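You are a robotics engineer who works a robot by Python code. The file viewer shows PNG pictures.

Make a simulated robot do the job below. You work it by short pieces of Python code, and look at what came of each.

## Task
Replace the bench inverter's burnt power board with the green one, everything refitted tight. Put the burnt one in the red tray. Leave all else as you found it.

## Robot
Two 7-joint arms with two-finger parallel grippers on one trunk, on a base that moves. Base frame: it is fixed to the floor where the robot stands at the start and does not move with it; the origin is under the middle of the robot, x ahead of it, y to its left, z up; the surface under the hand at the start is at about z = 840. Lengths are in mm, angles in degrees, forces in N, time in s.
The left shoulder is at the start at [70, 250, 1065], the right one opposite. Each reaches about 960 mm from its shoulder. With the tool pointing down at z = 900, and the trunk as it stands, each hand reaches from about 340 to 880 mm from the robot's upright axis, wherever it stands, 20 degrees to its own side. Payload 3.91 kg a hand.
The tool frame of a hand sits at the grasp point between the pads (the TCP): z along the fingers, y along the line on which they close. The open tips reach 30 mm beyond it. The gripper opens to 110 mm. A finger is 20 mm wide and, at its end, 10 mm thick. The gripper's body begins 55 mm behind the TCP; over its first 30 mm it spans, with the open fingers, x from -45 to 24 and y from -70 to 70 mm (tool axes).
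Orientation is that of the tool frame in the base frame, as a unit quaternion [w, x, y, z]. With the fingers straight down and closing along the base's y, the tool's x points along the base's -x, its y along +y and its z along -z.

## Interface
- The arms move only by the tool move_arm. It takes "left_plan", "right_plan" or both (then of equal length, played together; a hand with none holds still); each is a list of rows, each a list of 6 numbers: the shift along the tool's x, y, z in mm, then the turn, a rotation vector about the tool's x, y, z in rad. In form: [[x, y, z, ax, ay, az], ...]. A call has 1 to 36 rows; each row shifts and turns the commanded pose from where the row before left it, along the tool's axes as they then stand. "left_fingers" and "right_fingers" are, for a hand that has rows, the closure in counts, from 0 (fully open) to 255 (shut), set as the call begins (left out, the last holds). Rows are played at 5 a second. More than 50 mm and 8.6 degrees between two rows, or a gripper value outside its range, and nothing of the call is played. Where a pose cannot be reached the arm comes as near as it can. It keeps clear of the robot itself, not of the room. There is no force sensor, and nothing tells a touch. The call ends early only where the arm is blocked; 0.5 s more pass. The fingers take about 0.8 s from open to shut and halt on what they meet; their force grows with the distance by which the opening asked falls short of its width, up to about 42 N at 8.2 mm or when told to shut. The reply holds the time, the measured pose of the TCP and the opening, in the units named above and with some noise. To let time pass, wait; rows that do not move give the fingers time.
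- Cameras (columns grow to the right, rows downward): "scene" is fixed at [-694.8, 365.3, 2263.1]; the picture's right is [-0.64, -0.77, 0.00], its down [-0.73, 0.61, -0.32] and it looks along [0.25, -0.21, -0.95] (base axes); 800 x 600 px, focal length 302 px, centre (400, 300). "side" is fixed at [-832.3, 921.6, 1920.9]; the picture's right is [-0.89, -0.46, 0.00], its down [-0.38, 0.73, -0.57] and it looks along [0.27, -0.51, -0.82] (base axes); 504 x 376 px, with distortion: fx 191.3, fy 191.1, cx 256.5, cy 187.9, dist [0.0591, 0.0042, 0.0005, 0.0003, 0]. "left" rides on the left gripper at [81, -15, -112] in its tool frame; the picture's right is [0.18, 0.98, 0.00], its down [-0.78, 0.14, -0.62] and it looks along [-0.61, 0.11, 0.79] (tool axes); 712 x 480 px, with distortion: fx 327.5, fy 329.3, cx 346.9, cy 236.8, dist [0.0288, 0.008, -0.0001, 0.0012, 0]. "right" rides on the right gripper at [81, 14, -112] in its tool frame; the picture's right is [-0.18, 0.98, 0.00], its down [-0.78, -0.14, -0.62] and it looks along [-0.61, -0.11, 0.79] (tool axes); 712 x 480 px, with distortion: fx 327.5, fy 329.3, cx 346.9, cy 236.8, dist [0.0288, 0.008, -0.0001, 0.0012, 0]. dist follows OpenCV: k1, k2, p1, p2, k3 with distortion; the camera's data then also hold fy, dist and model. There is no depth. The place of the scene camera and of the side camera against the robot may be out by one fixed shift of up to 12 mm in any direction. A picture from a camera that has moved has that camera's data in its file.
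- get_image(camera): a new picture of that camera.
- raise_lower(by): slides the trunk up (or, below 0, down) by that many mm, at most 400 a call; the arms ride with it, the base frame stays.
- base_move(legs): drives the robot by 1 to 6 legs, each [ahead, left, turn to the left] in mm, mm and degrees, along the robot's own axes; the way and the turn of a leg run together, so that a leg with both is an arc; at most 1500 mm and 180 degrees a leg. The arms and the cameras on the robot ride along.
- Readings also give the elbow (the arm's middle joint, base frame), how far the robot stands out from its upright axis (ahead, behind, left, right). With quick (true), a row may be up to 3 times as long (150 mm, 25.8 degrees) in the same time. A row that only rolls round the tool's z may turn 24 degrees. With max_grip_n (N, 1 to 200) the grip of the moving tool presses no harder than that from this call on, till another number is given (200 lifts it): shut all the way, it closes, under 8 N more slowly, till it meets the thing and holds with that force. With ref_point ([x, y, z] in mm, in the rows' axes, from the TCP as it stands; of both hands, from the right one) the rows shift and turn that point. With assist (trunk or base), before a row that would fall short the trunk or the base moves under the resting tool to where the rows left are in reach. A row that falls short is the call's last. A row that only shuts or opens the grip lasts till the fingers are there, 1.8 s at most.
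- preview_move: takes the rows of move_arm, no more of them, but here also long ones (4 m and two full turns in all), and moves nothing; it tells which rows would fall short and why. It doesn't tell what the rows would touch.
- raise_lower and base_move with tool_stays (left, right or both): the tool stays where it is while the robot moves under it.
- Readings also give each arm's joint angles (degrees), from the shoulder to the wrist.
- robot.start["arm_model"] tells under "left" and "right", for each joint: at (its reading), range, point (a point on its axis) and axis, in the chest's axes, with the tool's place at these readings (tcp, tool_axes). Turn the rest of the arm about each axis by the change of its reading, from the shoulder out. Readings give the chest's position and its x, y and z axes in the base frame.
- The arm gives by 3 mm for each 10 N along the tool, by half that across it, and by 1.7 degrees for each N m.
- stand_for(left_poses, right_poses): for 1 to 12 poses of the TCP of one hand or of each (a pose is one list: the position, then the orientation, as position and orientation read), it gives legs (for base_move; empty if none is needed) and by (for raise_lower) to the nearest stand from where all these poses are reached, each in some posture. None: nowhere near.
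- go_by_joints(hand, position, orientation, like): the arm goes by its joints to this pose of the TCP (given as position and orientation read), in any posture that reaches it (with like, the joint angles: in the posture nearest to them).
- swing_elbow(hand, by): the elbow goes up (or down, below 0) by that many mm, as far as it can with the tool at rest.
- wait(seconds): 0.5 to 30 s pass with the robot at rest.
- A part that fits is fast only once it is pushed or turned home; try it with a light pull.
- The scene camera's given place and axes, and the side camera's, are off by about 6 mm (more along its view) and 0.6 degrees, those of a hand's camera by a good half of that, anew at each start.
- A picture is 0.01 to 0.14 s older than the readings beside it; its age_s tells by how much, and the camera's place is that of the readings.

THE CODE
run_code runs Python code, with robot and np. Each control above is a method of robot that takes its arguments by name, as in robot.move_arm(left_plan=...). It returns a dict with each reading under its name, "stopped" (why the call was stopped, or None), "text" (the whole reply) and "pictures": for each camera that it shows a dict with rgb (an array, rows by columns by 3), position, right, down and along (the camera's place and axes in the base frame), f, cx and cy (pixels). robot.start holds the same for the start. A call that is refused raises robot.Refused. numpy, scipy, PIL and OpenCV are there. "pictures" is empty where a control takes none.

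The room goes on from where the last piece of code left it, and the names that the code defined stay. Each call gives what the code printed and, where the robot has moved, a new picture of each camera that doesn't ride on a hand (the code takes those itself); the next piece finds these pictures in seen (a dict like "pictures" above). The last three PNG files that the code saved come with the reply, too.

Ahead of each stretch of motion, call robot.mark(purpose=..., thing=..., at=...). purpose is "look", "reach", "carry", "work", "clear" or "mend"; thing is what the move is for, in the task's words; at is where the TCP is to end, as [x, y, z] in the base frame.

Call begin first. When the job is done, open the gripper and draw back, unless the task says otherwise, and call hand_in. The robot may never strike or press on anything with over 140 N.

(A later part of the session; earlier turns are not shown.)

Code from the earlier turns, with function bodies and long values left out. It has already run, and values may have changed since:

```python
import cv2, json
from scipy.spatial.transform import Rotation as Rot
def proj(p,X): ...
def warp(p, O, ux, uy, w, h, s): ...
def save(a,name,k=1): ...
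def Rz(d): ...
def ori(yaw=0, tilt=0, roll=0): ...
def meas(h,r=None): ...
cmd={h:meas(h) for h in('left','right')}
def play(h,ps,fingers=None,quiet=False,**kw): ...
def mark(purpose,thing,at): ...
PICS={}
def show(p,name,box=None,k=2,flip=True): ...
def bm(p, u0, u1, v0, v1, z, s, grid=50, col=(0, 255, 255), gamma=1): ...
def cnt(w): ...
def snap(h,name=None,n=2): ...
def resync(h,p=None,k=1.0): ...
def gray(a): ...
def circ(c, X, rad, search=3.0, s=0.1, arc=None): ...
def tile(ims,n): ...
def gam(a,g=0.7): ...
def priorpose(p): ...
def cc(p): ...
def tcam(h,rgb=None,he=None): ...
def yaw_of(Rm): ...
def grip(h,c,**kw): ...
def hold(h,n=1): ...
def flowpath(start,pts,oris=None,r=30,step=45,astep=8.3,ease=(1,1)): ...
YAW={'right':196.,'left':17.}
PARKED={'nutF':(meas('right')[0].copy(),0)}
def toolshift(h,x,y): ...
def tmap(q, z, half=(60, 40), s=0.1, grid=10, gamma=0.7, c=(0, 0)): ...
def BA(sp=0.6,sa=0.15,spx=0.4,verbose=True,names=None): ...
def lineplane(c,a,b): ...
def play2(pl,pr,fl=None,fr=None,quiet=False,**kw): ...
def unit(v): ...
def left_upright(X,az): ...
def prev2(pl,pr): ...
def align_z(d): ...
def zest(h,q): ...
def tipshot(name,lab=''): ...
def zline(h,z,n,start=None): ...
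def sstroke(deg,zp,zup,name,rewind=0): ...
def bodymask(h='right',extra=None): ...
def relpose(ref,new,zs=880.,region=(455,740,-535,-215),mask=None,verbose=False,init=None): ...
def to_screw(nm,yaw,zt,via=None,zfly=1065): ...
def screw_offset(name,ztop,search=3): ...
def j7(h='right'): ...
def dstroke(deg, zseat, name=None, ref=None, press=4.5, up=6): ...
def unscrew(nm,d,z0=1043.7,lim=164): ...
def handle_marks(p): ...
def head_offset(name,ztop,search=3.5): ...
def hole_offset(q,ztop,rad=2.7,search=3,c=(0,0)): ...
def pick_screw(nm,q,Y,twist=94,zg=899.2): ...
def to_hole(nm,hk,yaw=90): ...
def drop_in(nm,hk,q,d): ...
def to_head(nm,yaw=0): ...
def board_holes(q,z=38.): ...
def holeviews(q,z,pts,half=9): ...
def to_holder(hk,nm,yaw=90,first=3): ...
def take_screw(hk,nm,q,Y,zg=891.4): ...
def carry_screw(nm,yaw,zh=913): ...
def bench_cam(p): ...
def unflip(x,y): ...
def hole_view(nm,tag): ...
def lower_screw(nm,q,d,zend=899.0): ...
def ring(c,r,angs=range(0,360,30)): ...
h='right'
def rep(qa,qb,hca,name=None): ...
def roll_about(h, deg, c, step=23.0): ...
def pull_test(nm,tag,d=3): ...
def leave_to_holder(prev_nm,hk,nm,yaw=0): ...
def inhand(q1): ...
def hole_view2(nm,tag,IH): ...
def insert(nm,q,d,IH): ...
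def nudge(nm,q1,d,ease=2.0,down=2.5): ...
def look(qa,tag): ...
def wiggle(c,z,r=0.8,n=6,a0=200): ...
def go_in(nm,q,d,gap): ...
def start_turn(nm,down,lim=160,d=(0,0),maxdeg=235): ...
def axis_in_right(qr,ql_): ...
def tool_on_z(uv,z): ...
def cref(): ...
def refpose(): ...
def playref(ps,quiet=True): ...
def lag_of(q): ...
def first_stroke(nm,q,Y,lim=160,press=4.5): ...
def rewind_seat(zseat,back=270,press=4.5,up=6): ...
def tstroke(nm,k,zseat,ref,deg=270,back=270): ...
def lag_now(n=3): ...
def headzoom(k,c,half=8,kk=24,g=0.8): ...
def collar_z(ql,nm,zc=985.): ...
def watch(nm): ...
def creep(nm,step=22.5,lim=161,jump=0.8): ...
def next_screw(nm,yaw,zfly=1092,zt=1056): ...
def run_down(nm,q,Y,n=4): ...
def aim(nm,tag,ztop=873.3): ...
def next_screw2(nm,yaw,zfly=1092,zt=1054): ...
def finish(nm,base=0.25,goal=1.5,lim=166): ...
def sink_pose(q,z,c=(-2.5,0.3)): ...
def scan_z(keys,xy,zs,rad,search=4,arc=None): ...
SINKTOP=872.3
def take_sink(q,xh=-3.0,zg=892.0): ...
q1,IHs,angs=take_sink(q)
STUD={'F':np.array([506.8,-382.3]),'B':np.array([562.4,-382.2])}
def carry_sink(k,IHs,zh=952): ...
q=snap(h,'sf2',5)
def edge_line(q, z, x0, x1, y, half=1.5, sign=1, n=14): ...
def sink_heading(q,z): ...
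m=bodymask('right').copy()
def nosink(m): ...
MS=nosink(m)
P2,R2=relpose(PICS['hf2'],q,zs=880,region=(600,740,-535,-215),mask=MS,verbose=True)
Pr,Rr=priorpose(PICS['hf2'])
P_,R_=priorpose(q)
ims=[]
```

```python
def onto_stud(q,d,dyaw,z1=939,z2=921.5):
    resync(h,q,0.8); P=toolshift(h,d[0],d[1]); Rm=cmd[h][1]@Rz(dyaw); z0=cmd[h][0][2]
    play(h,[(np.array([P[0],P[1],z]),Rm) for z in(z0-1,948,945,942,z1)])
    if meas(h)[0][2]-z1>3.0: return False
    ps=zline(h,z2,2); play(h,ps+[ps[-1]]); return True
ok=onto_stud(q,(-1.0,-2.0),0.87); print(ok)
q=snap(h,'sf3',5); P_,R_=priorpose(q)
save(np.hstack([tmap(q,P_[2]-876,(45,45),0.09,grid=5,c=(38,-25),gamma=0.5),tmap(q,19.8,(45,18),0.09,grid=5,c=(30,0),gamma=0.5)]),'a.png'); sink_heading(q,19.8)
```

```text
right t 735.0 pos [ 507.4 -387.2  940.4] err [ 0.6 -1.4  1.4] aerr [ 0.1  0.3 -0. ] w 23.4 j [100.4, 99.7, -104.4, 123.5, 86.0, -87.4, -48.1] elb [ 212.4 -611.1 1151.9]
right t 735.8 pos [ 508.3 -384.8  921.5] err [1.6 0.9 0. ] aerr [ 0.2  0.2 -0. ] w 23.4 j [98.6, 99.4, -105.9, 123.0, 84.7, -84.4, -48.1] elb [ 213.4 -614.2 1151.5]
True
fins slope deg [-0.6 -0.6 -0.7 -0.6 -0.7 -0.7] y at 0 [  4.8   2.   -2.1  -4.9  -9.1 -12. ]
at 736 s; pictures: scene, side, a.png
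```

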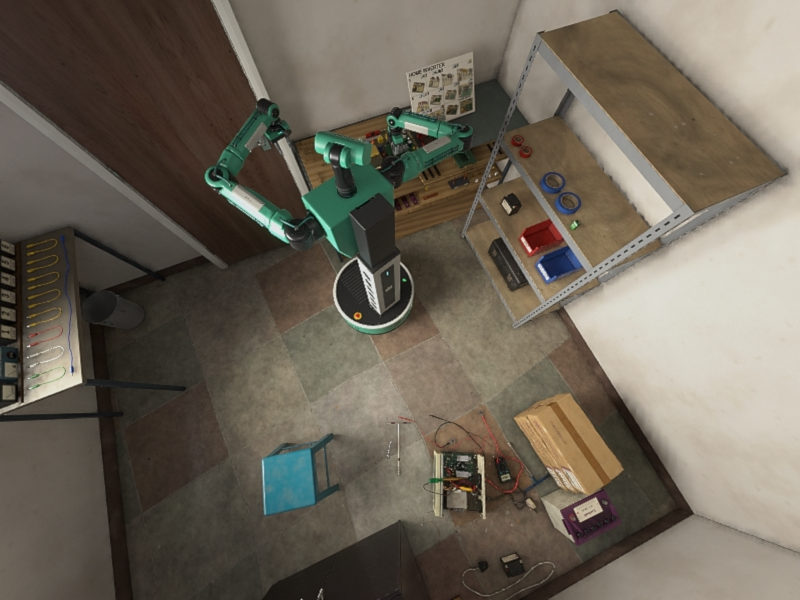

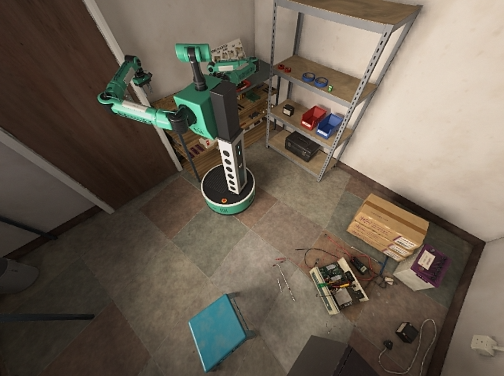

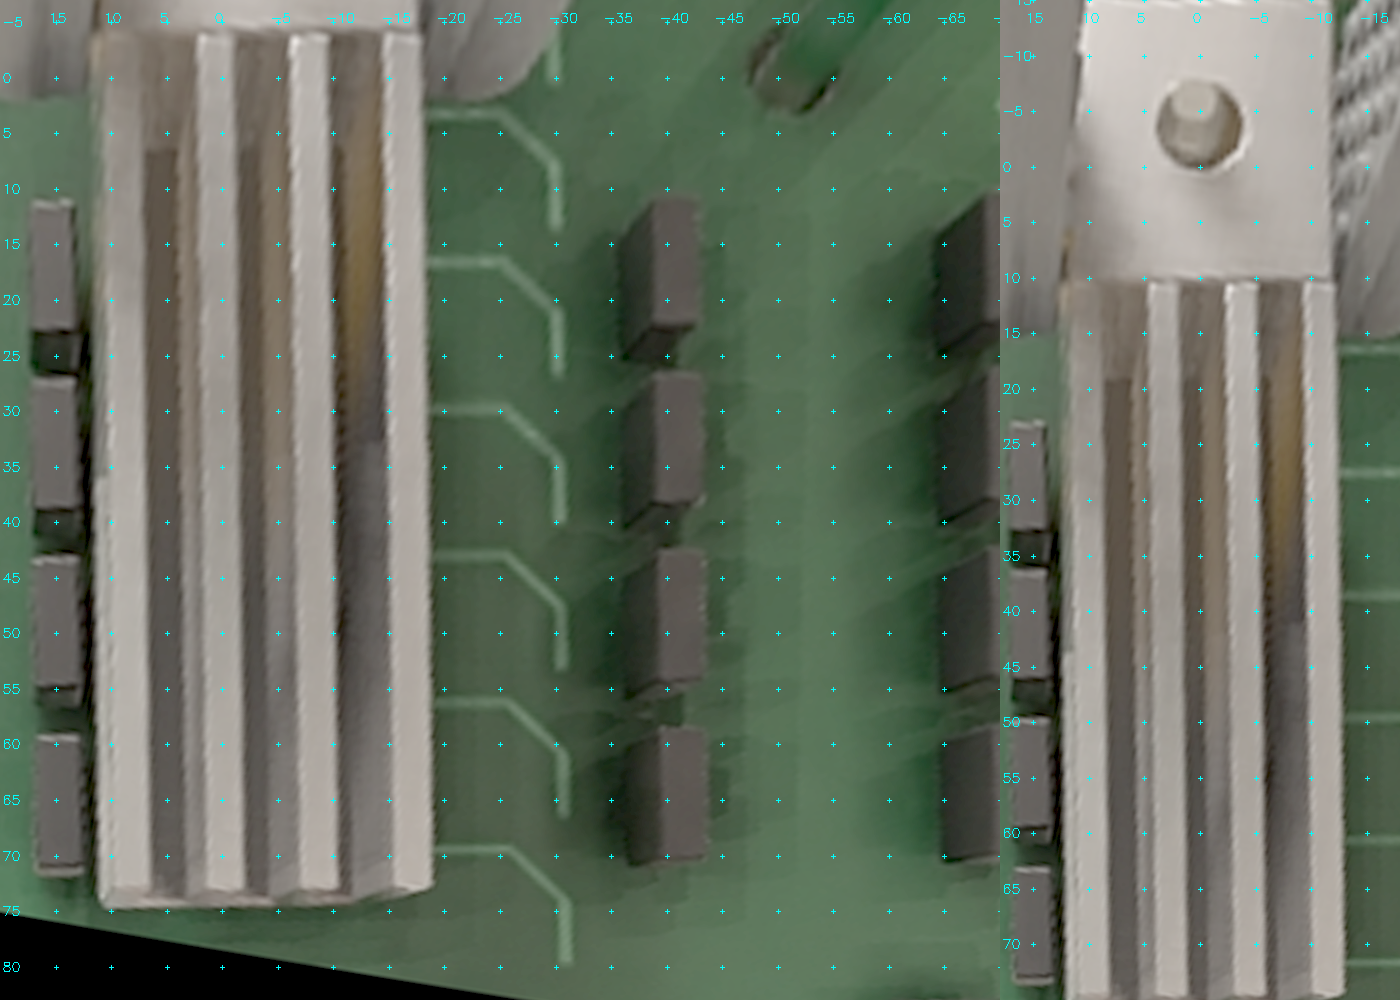

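```python
def seat_sink(dy,tag,zend=908.6):
    P=toolshift(h,0,dy); Rm=cmd[h][1]
    play(h,[(np.array([P[0],P[1],z]),Rm) for z in(920,917,914,911,zend,zend)])
    q=snap(h,tag,5); P_,R_=priorpose(q); print('z',P_[2]); return q
q4=seat_sink(0.55,'sf4')
save(np.hstack([tmap(PICS[k],19.8,(50,20),0.1,grid=5,c=(28,0),gamma=0.5) for k in('sf4','hf1')]),'a.png')
print(relpose(q,q4,zs=870,mask=MS)[0]-priorpose(q)[0])
```

```text
right t 737.1 pos [ 507.9 -385.2  910.2] err [1.7 0.5 1.6] aerr [ 0.2  0.2 -0. ] w 23.4 j [97.4, 99.1, -106.8, 122.7, 83.8, -82.4, -47.9] elb [ 214.6 -609.1 1155.4]
z 909.7061445881621
[ -0.4  -0.1 -11.7]
at 737 s; pictures: scene, side, a.png
```

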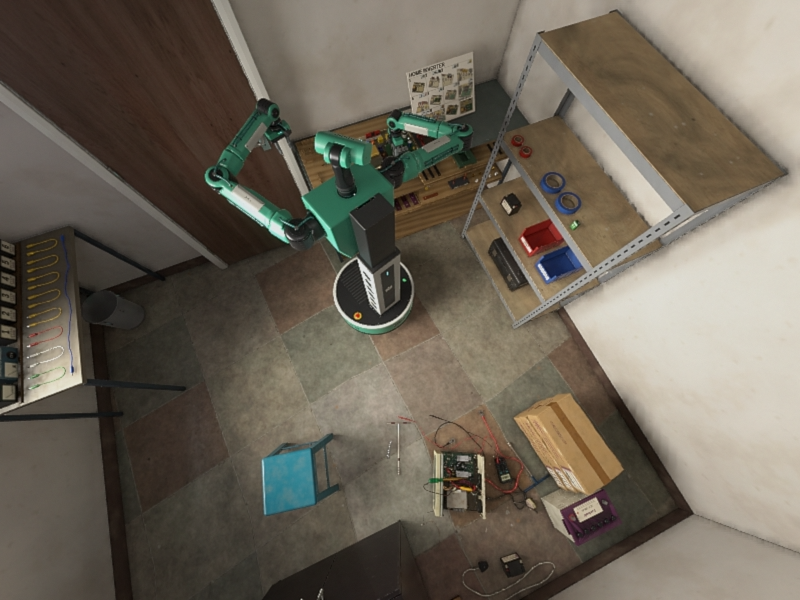

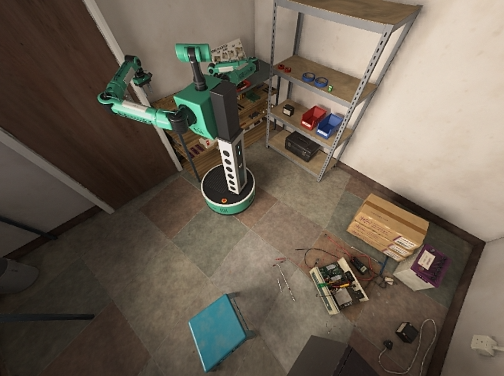

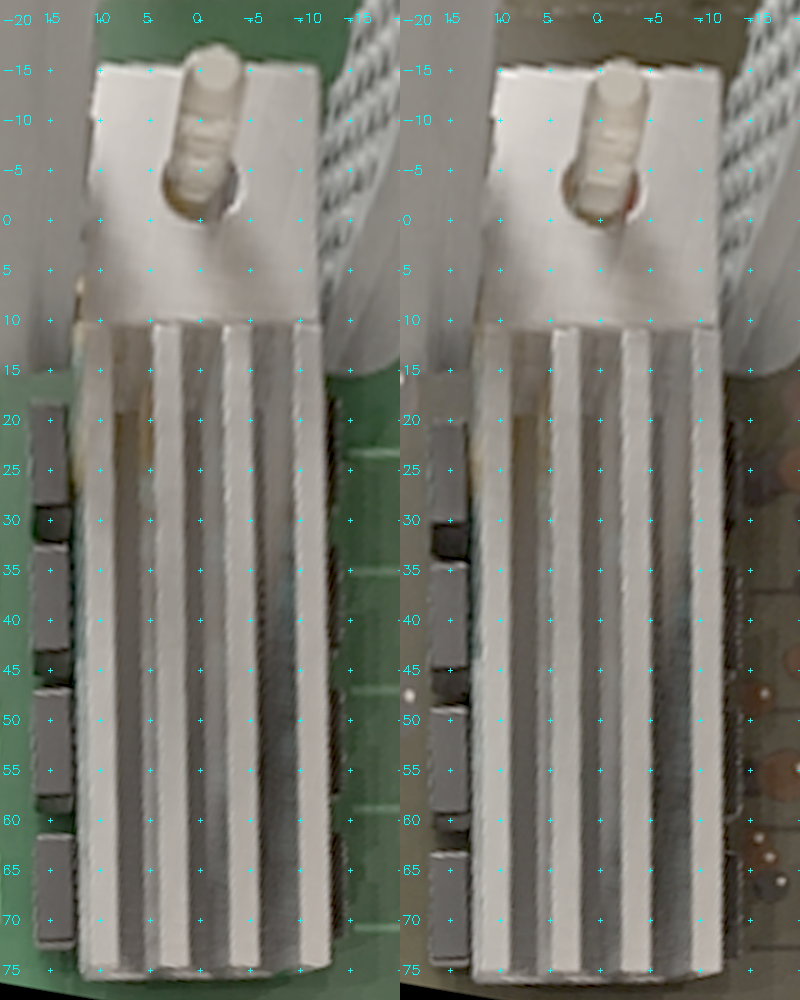

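```python
mark('clear','heat sink',cmd[h][0]+[0,0,50]); grip(h,cnt(37),quiet=True)
mark('reach','heat sink',[517,-106,892]); P=cmd[h][0]
ps=flowpath(cmd[h],[[P[0],P[1],975],[517,-106,975],[517,-106,920]],[(1,cmd[h][1]),(2,ori(90))],r=25); play(h,ps+[ps[-1]]); YAW[h]=90
q=snap(h,'sb0',3)
def take_sink(q,xh=-3.0,zg=892.0):
    P_,R_=priorpose(q); Y,ang=sink_pose(q,P_[2]-SINKTOP,c=(-2,0.3)); resync(h,q,0.8)
    P=toolshift(h,Y[0]-xh,Y[1]); Rm=cmd[h][1]
    ps=flowpath(cmd[h],[[P[0],P[1],zg]],[(1,Rm)],step=14); play(h,ps+[ps[-1]],quiet=True)
    grip(h,255); q1=snap(h,None,3); z=priorpose(q1)[0][2]-SINKTOP; Y,ang=sink_pose(q1,z); return q1,Y,sink_heading(q1,19.8)
P_,R_=priorpose(q); Y,ang=sink_pose(q,P_[2]-SINKTOP,c=(-2,0.3))
save(tmap(q,P_[2]-SINKTOP,(50,25),0.1,grid=10,c=(30,0)),'a.png')
if abs(ang)<1.6 and np.linalg.norm(Y[:2]-[-3,0])<2.8:
    q1,IHs,angs=take_sink(q); PICS['sb1']=q1
    carry_sink('B',IHs); q=snap(h,'sb2',5); show(q,'b.png',k=2); print(sink_pose(q,IHs[2]),sink_heading(q,19.8))
```

```text
right t 740.7 pos [ 518.5 -105.6  920.2] err [1.5 0.4 0.2] aerr [-0.3  0.1  0. ] w 37.6 j [97.6, 57.4, -107.2, 124.7, 87.0, -79.1, -5.9] elb [ 457.2 -463.2 1184.8]
hole [-3.4  0.5 48. ] r 3.69 heading -0.6
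hole [-3.4  0.5 48. ] r 3.69 heading -0.6
right t 742.3 pos [ 517.  -106.9  892. ] err [-0.9 -1.6  0. ] aerr [-0.  0.  0.] w 23.9 j [94.4, 57.0, -108.4, 124.0, 83.6, -76.8, -5.6] elb [ 456.4 -461.9 1172.3]
hole [-4.4  0.  19.7] r 3.72 heading -0.5
fins slope deg [-0.4 -0.5 -0.4 -0.5 -0.5 -0.6] y at 0 [  4.7   2.   -2.2  -5.   -9.2 -12. ]
right t 745.4 pos [ 562.  -387.7  951.7] err [-0.4 -1.1 -0.3] aerr [-0.   0.2  0. ] w 23.9 j [98.8, 93.0, -101.1, 114.4, 88.5, -88.1, -51.5] elb [ 256.5 -600.6 1153.8]
hole [-4.4  0.  19.7] r 3.76 heading -0.5
fins slope deg [-0.4 -0.5 -0.4 -0.5 -0.5 -0.5] y at 0 [  4.8   2.1  -2.2  -5.   -9.2 -12. ]
(array([-4.4,  0. , 19.7]), np.float64(-0.4999999999999969)) -0.4700825664044594
at 745 s; pictures: scene, side, a.png, b.png
```

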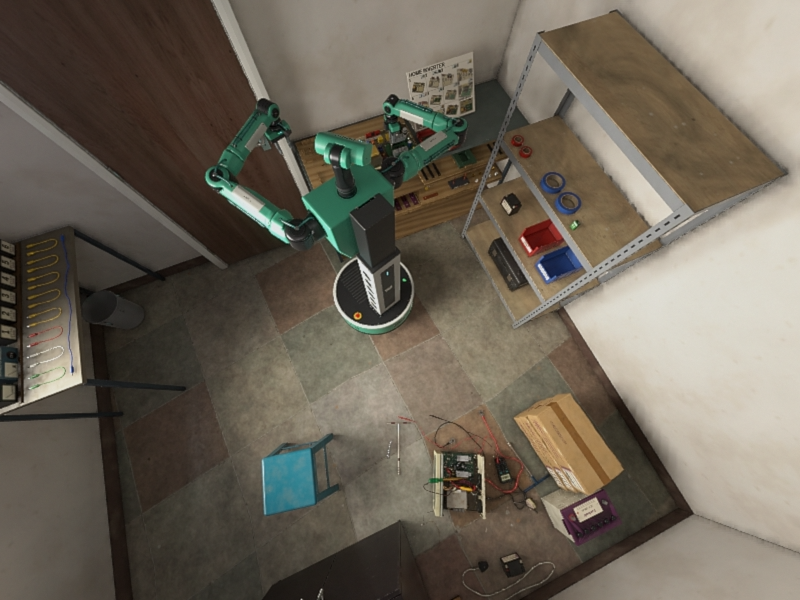

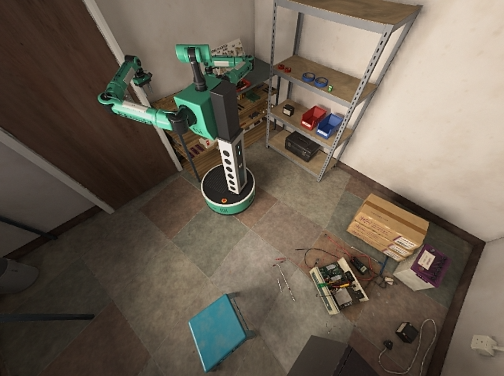

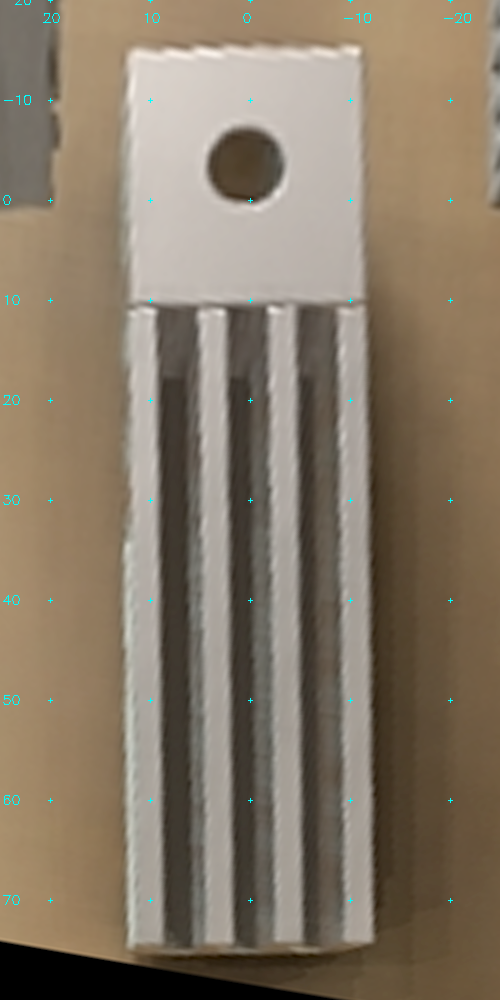

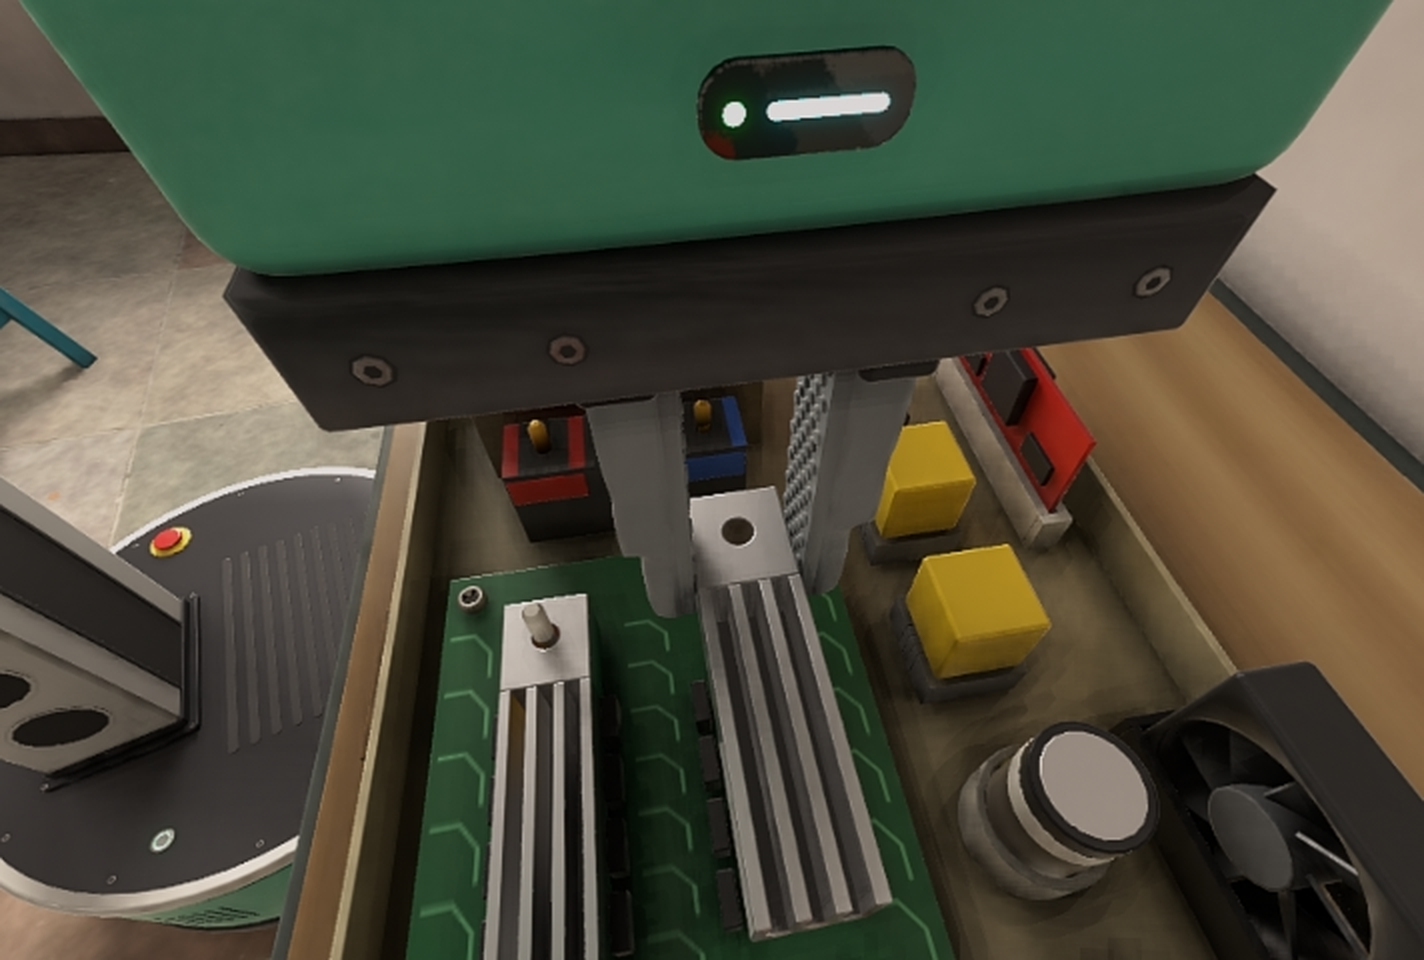

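```python
P_,R_=priorpose(q); print(P_)
A_=tmap(q,P_[2]-904.5,(8,8),0.04,grid=2,c=(-5,56))
Pk=priorpose(PICS['hb1'])[0]
A2=np.vstack([tmap(PICS['hb1'],Pk[2]-904.5,(8,8),0.04,grid=2,c=c) for c in((-4,56),(-4,0))])
save(np.hstack([np.vstack([A_,np.zeros_like(A_)]),A2]),'a.png')
save(tmap(q,P_[2]-876,(40,35),0.07,grid=5,c=(40,15),gamma=0.45),'b.png')
ks=[edge_line(q,P_[2]-890,13,60,y+56,2.0,sg) for y,sg in((5.1,-1),(2.4,1),(-1.9,-1),(-4.6,1))]; print([ (round(np.degrees(k[0]),2),round(k[1],2)) for k in ks])
```

```text
[ 561.9 -388.3  951. ]
[(np.float64(0.21), np.float64(59.78)), (np.float64(0.32), np.float64(57.0)), (np.float64(0.66), np.float64(52.42)), (np.float64(0.35), np.float64(49.93))]
at 745 s; pictures: a.png, b.png
```

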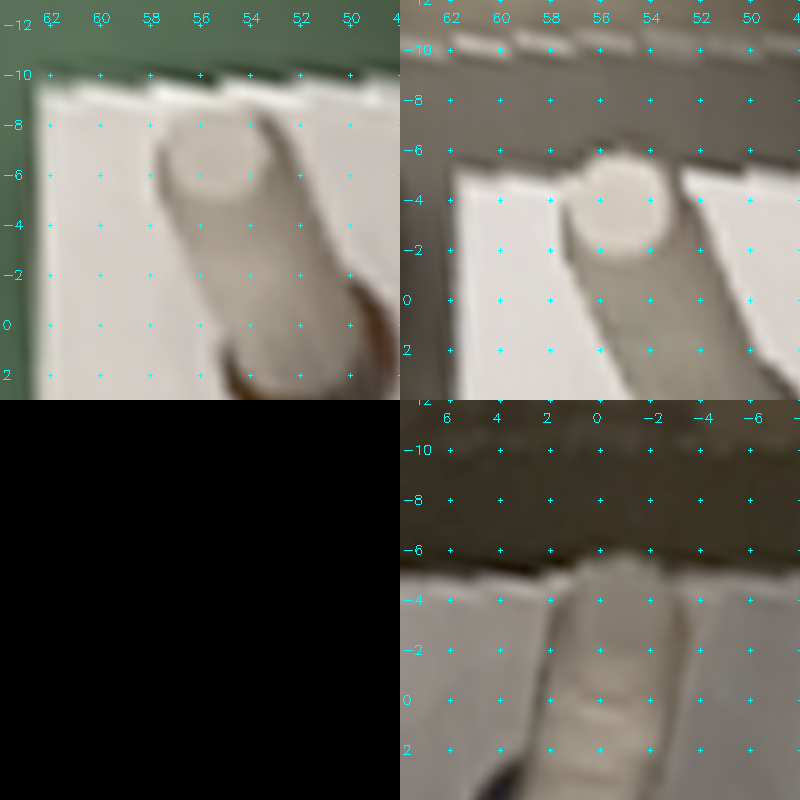

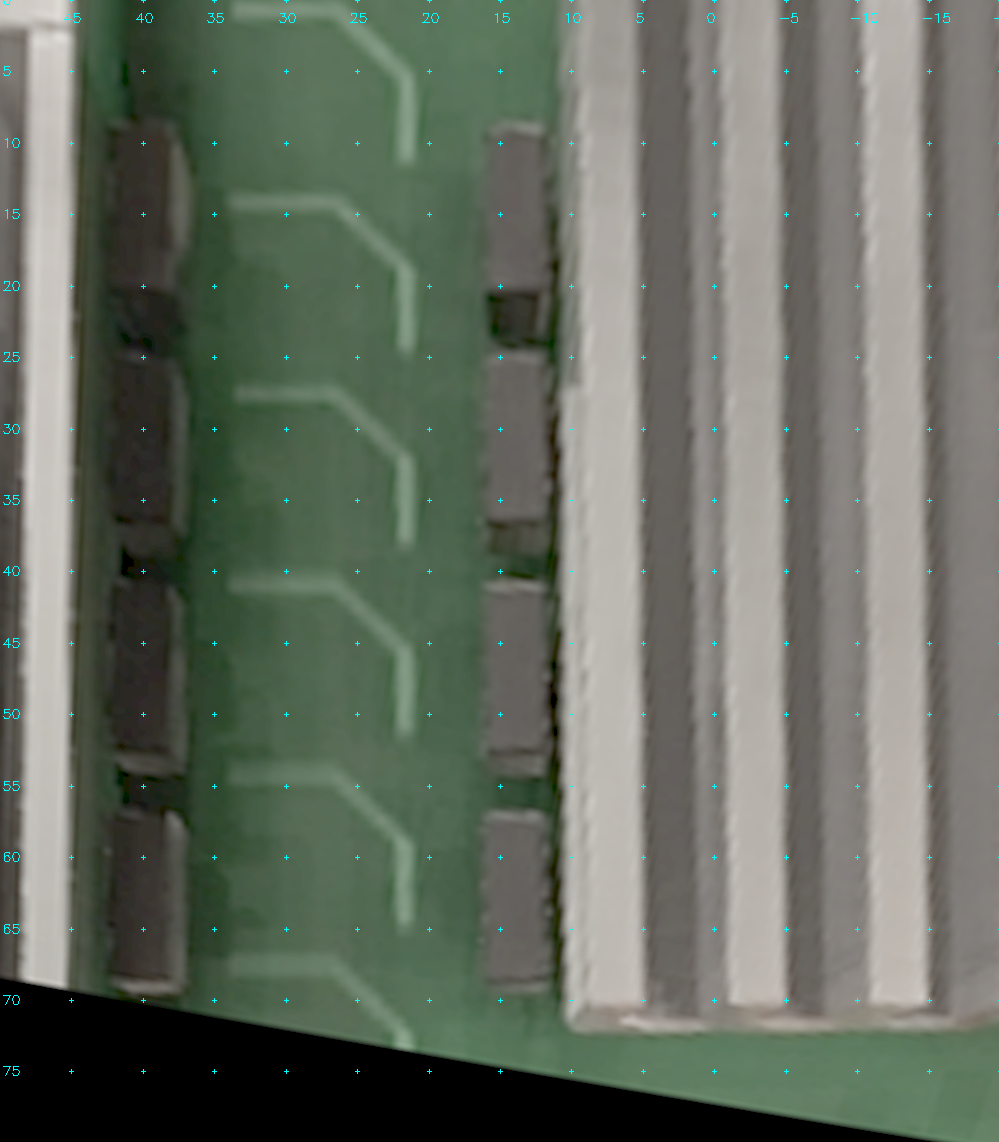

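```python
ok=onto_stud(q,(-2.5,-1.0),0.62); print(ok)
q=snap(h,'sb3',5); P_,R_=priorpose(q)
save(np.hstack([tmap(q,P_[2]-876,(45,25),0.07,grid=5,c=(38,5),gamma=0.5),tmap(q,19.8,(45,18),0.07,grid=5,c=(30,0),gamma=0.5)]),'a.png'); sink_heading(q,19.8)
```

```text
right t 746.8 pos [ 564.6 -384.3  939. ] err [1.6 1.2 0. ] aerr [-0.   0.1  0.2] w 23.9 j [97.6, 92.3, -101.8, 114.1, 88.1, -86.3, -50.7] elb [ 260.4 -599.4 1154.2]
right t 747.7 pos [ 564.9 -384.3  921.1] err [ 1.8  1.1 -0.4] aerr [-0.   0.1  0.2] w 23.9 j [95.8, 92.1, -102.8, 113.8, 87.1, -83.6, -50.7] elb [ 261.6 -598.9 1157.1]
True
fins slope deg [-0.4 -0.4 -0.4 -0.4 -0.5 -0.5] y at 0 [  4.7   2.   -2.2  -5.   -9.2 -12.1]
at 748 s; pictures: scene, side, a.png
```

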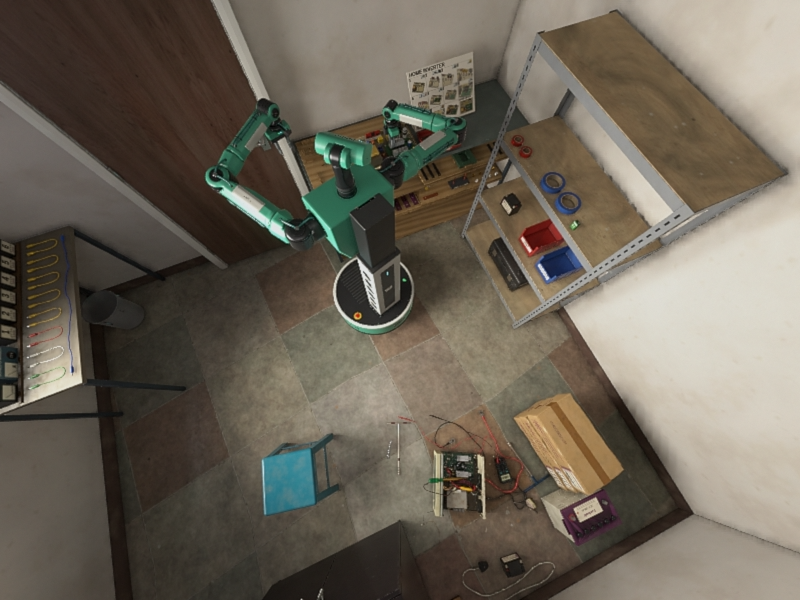

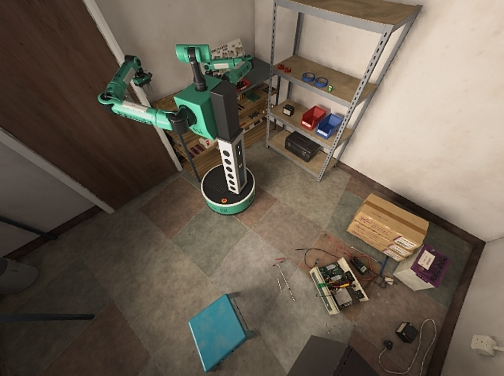

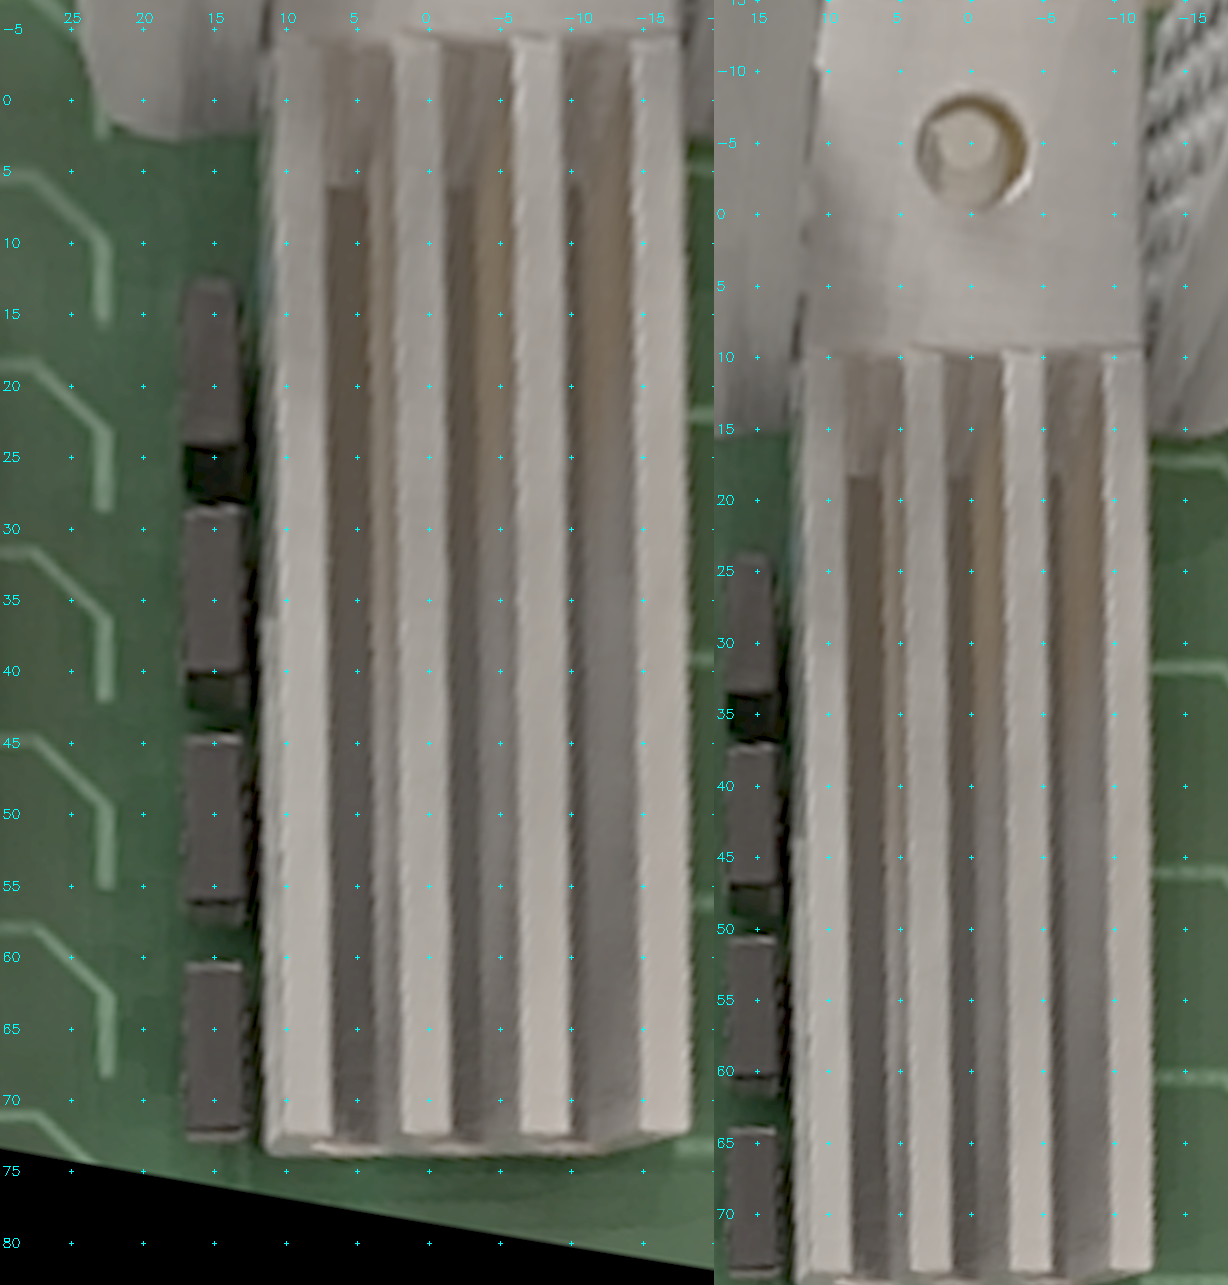

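```python
P=toolshift(h,0.5,0.55); Rm=cmd[h][1]
play(h,[(np.array([P[0],P[1],z]),Rm) for z in(920,917,914,911,908.6,908.6)])
q4=snap(h,'sb4',5); print(priorpose(q4)[0], relpose(q,q4,zs=870,mask=MS)[0]-priorpose(q)[0])
save(np.hstack([tmap(PICS[k],19.8,(50,45),0.11,grid=5,c=(28,25),gamma=0.5) for k in('sb4','hb1')]),'a.png')
for k in ['lb0','lb1','lb2','lb3','lr0','lr1','lr3']: print(k,np.round(priorpose(PICS[k])[0],1),round(yaw_of(priorpose(PICS[k])[1]),1),PICS[k]['w'])
save(tile([cv2.resize(gam(PICS[k]['rgb'])[::-1,::-1],(712,480)) for k in('lb1','lb2','lb3','lr1')],2),'b.png')
```

```text
right t 748.9 pos [ 564.2 -386.4  909.7] err [ 1.8 -0.5  1.1] aerr [-0.2  0.   0.1] w 23.9 j [94.6, 91.9, -103.5, 113.7, 86.1, -81.9, -50.4] elb [ 262.  -599.3 1155.8]
[ 564.2 -385.4  909.7] [ -0.3  -0.7 -12. ]
lb0 [ 562.5 -347.4  941. ] 90.2 34.3
lb1 [ 563.  -347.3  921.9] 89.7 17.0
lb2 [ 562.7 -348.1  941.2] 89.7 16.8
lb3 [ 722.7 -149.3  883.1] 89.7 16.8
lr0 [ 507.2 -346.5  938.2] 89.9 31.6
lr1 [ 506.4 -348.6  922.7] 89.9 16.9
lr3 [ 677.6 -150.1  884.5] 89.9 16.9
at 749 s; pictures: scene, side, a.png, b.png
```

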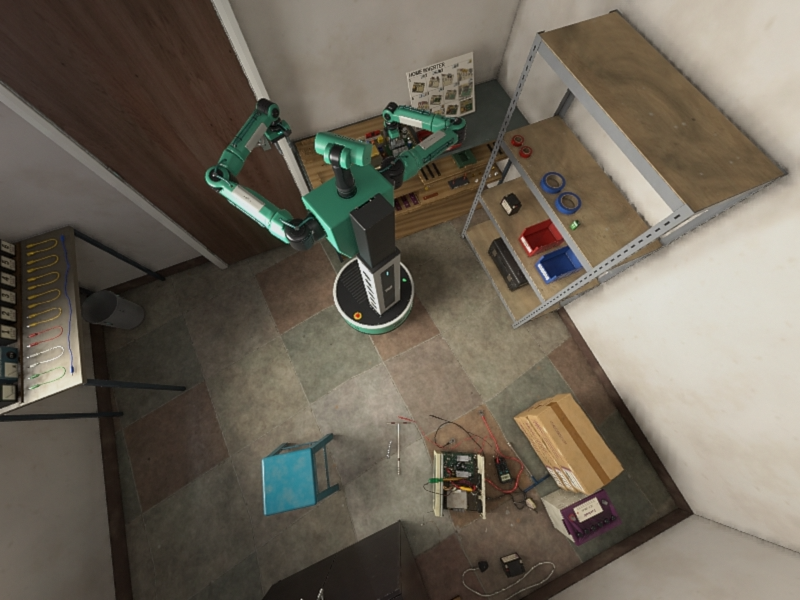

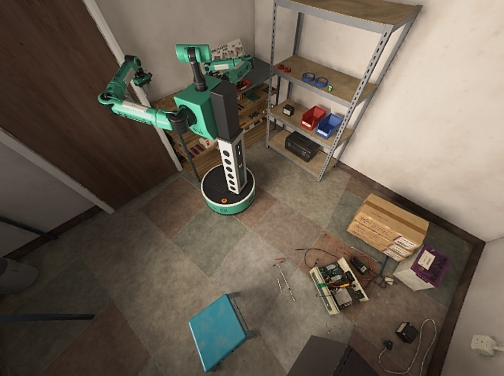

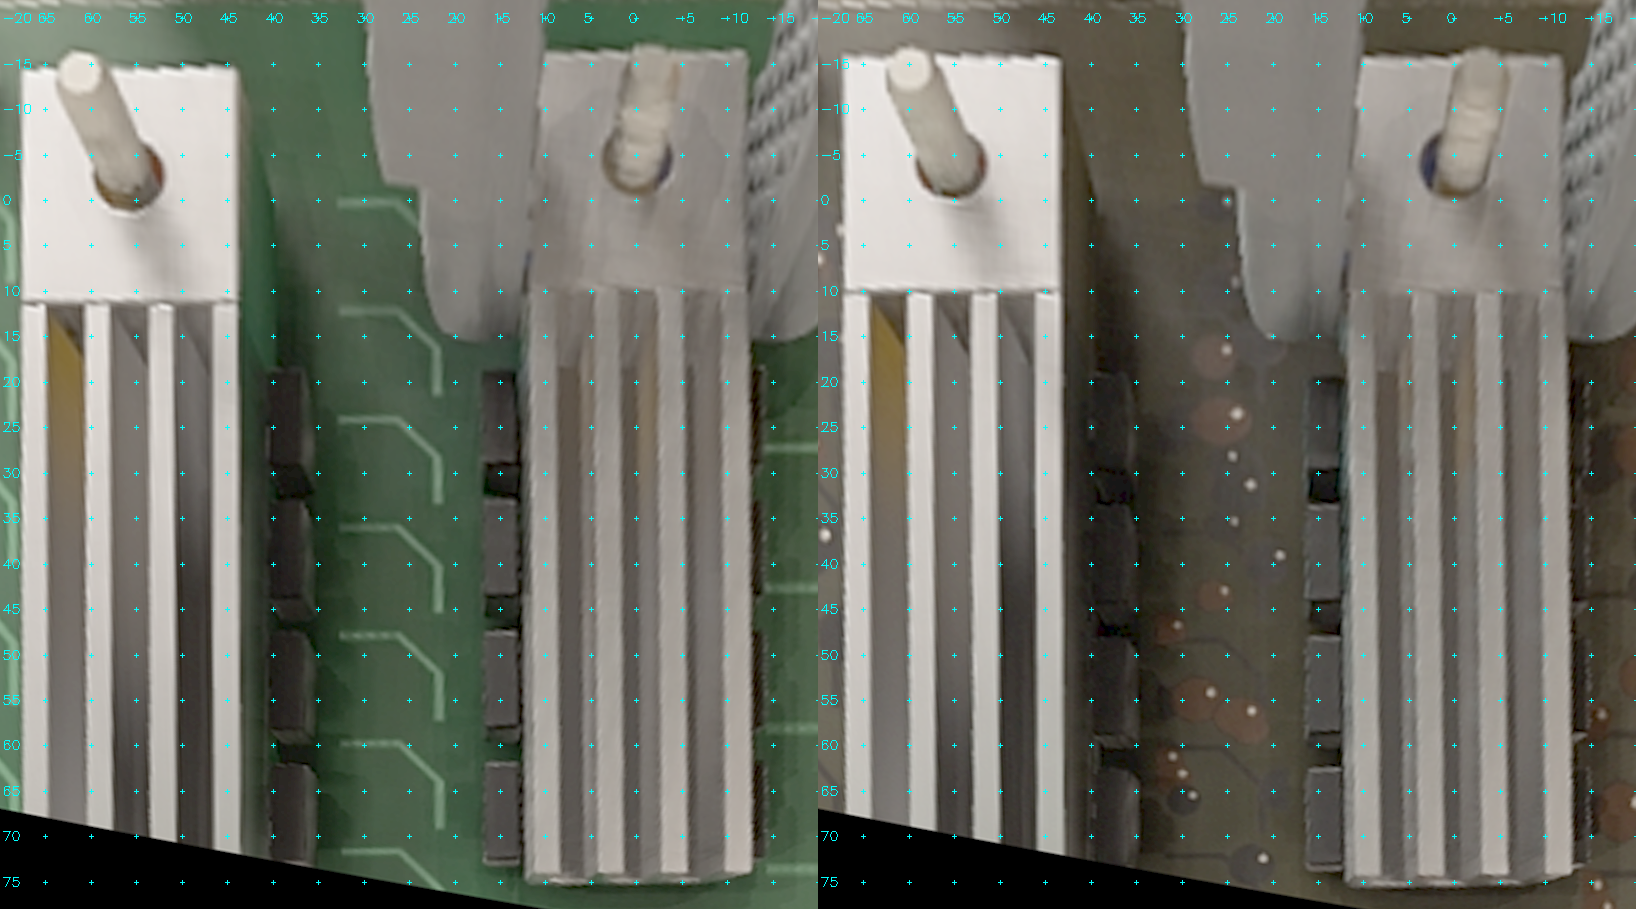

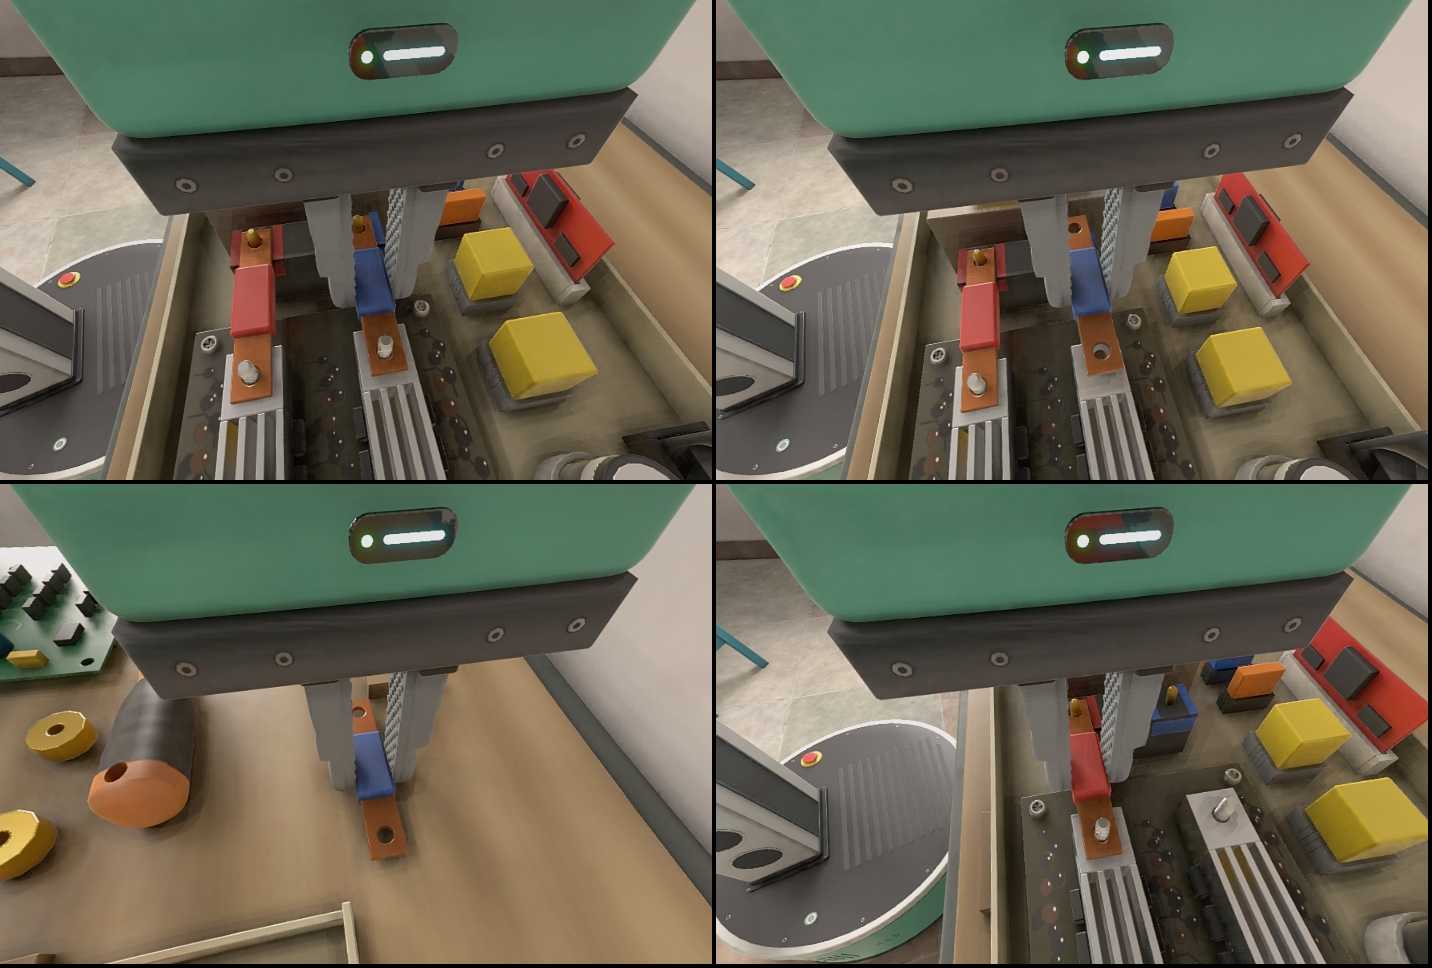

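```python
mark('clear','heat sink',cmd[h][0]+[0,0,50]); grip(h,cnt(37),quiet=True)
def link_holes(q,z,verbose=True):
    tc_=tcam('right',q['rgb']); A_,ra=circ(tc_,np.array([35,0,z]),3.65,4,0.06); B_,rb=circ(tc_,np.array([-35,0,z]),3.65,4,0.06)
    c=(A_+B_)/2; ang=np.degrees(np.arctan2(A_[1]-B_[1],A_[0]-B_[0]))
    if verbose: print('near',np.round(A_,2),round(ra,2),'far',np.round(B_,2),round(rb,2),'len %.2f'%np.linalg.norm(A_-B_),'centre',np.round(c,2),'ang %.2f'%ang)
    return c,ang,A_,B_
for k in('lb2','lb3','lr3'):
    for z in(25,26.5,28): print(k,end=' '); link_holes(PICS[k],z)
def to_link(nm):
    xy=PARKED[nm][0][:2]; mark('reach',nm+' link',[*xy,883.5]); P=cmd[h][0]
    up=flowpath(cmd[h],[[P[0],P[1],945]],None,ease=(1,0)); play(h,up,quiet=True)
    ps=flowpath(cmd[h],[[P[0],P[1],975],[*xy,975],[*xy,903]],[(1,cmd[h][1]),(2,ori(90))],r=25,ease=(0,1)); play(h,ps+[ps[-1]],fingers=cnt(30)); YAW[h]=90
    return snap(h,'k'+nm+'0',3)
q=to_link('red'); P_,R_=priorpose(q); link_holes(q,P_[2]-857.5); show(q,'a.png',k=2)
```

```text
lb2 near [36.   0.1 25. ] 3.57 far [-33.3   0.5  25. ] 3.59 len 69.32 centre [ 1.4  0.3 25. ] ang -0.29
lb2 near [35.5 -0.  26.5] 3.6 far [-34.5   0.3  26.5] 3.63 len 70.05 centre [ 0.5  0.1 26.5] ang -0.29
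lb2 near [34.7 -0.1 28. ] 3.43 far [-35.8   0.1  28. ] 3.66 len 70.48 centre [-0.6  0.  28. ] ang -0.17
lb3 near [35.3  0.1 25. ] 3.67 far [-33.2   0.5  25. ] 3.68 len 68.47 centre [ 1.   0.3 25. ] ang -0.33
lb3 near [34.7 -0.  26.5] 3.71 far [-34.5   0.4  26.5] 3.72 len 69.23 centre [ 0.1  0.2 26.5] ang -0.33
lb3 near [34.2 -0.2 28. ] 3.75 far [-35.8   0.2  28. ] 3.77 len 69.98 centre [-0.8 -0.  28. ] ang -0.33
lr3 near [35.   0.5 25. ] 3.6 far [-33.1   0.4  25. ] 3.58 len 68.15 centre [ 1.   0.4 25. ] ang 0.10
lr3 near [34.5  0.3 26.5] 3.64 far [-34.4   0.2  26.5] 3.62 len 68.89 centre [ 0.1  0.3 26.5] ang 0.09
lr3 near [34.   0.1 28. ] 3.68 far [-35.6   0.   28. ] 3.66 len 69.64 centre [-0.8  0.1 28. ] ang 0.10
right t 753.5 pos [ 678.5 -150.9  904.1] err [ 0.3 -0.3  1.1] aerr [-0.1 -0.1 -0.1] w 30.5 j [90.2, 55.5, -99.2, 96.9, 88.7, -80.8, -31.4] elb [ 467.  -454.  1155.7]
near [33.9  1.1 46.4] 3.78 far [-35.4   1.   46.4] 3.62 len 69.22 centre [-0.8  1.  46.4] ang 0.08
at 754 s; pictures: scene, side, a.png
```

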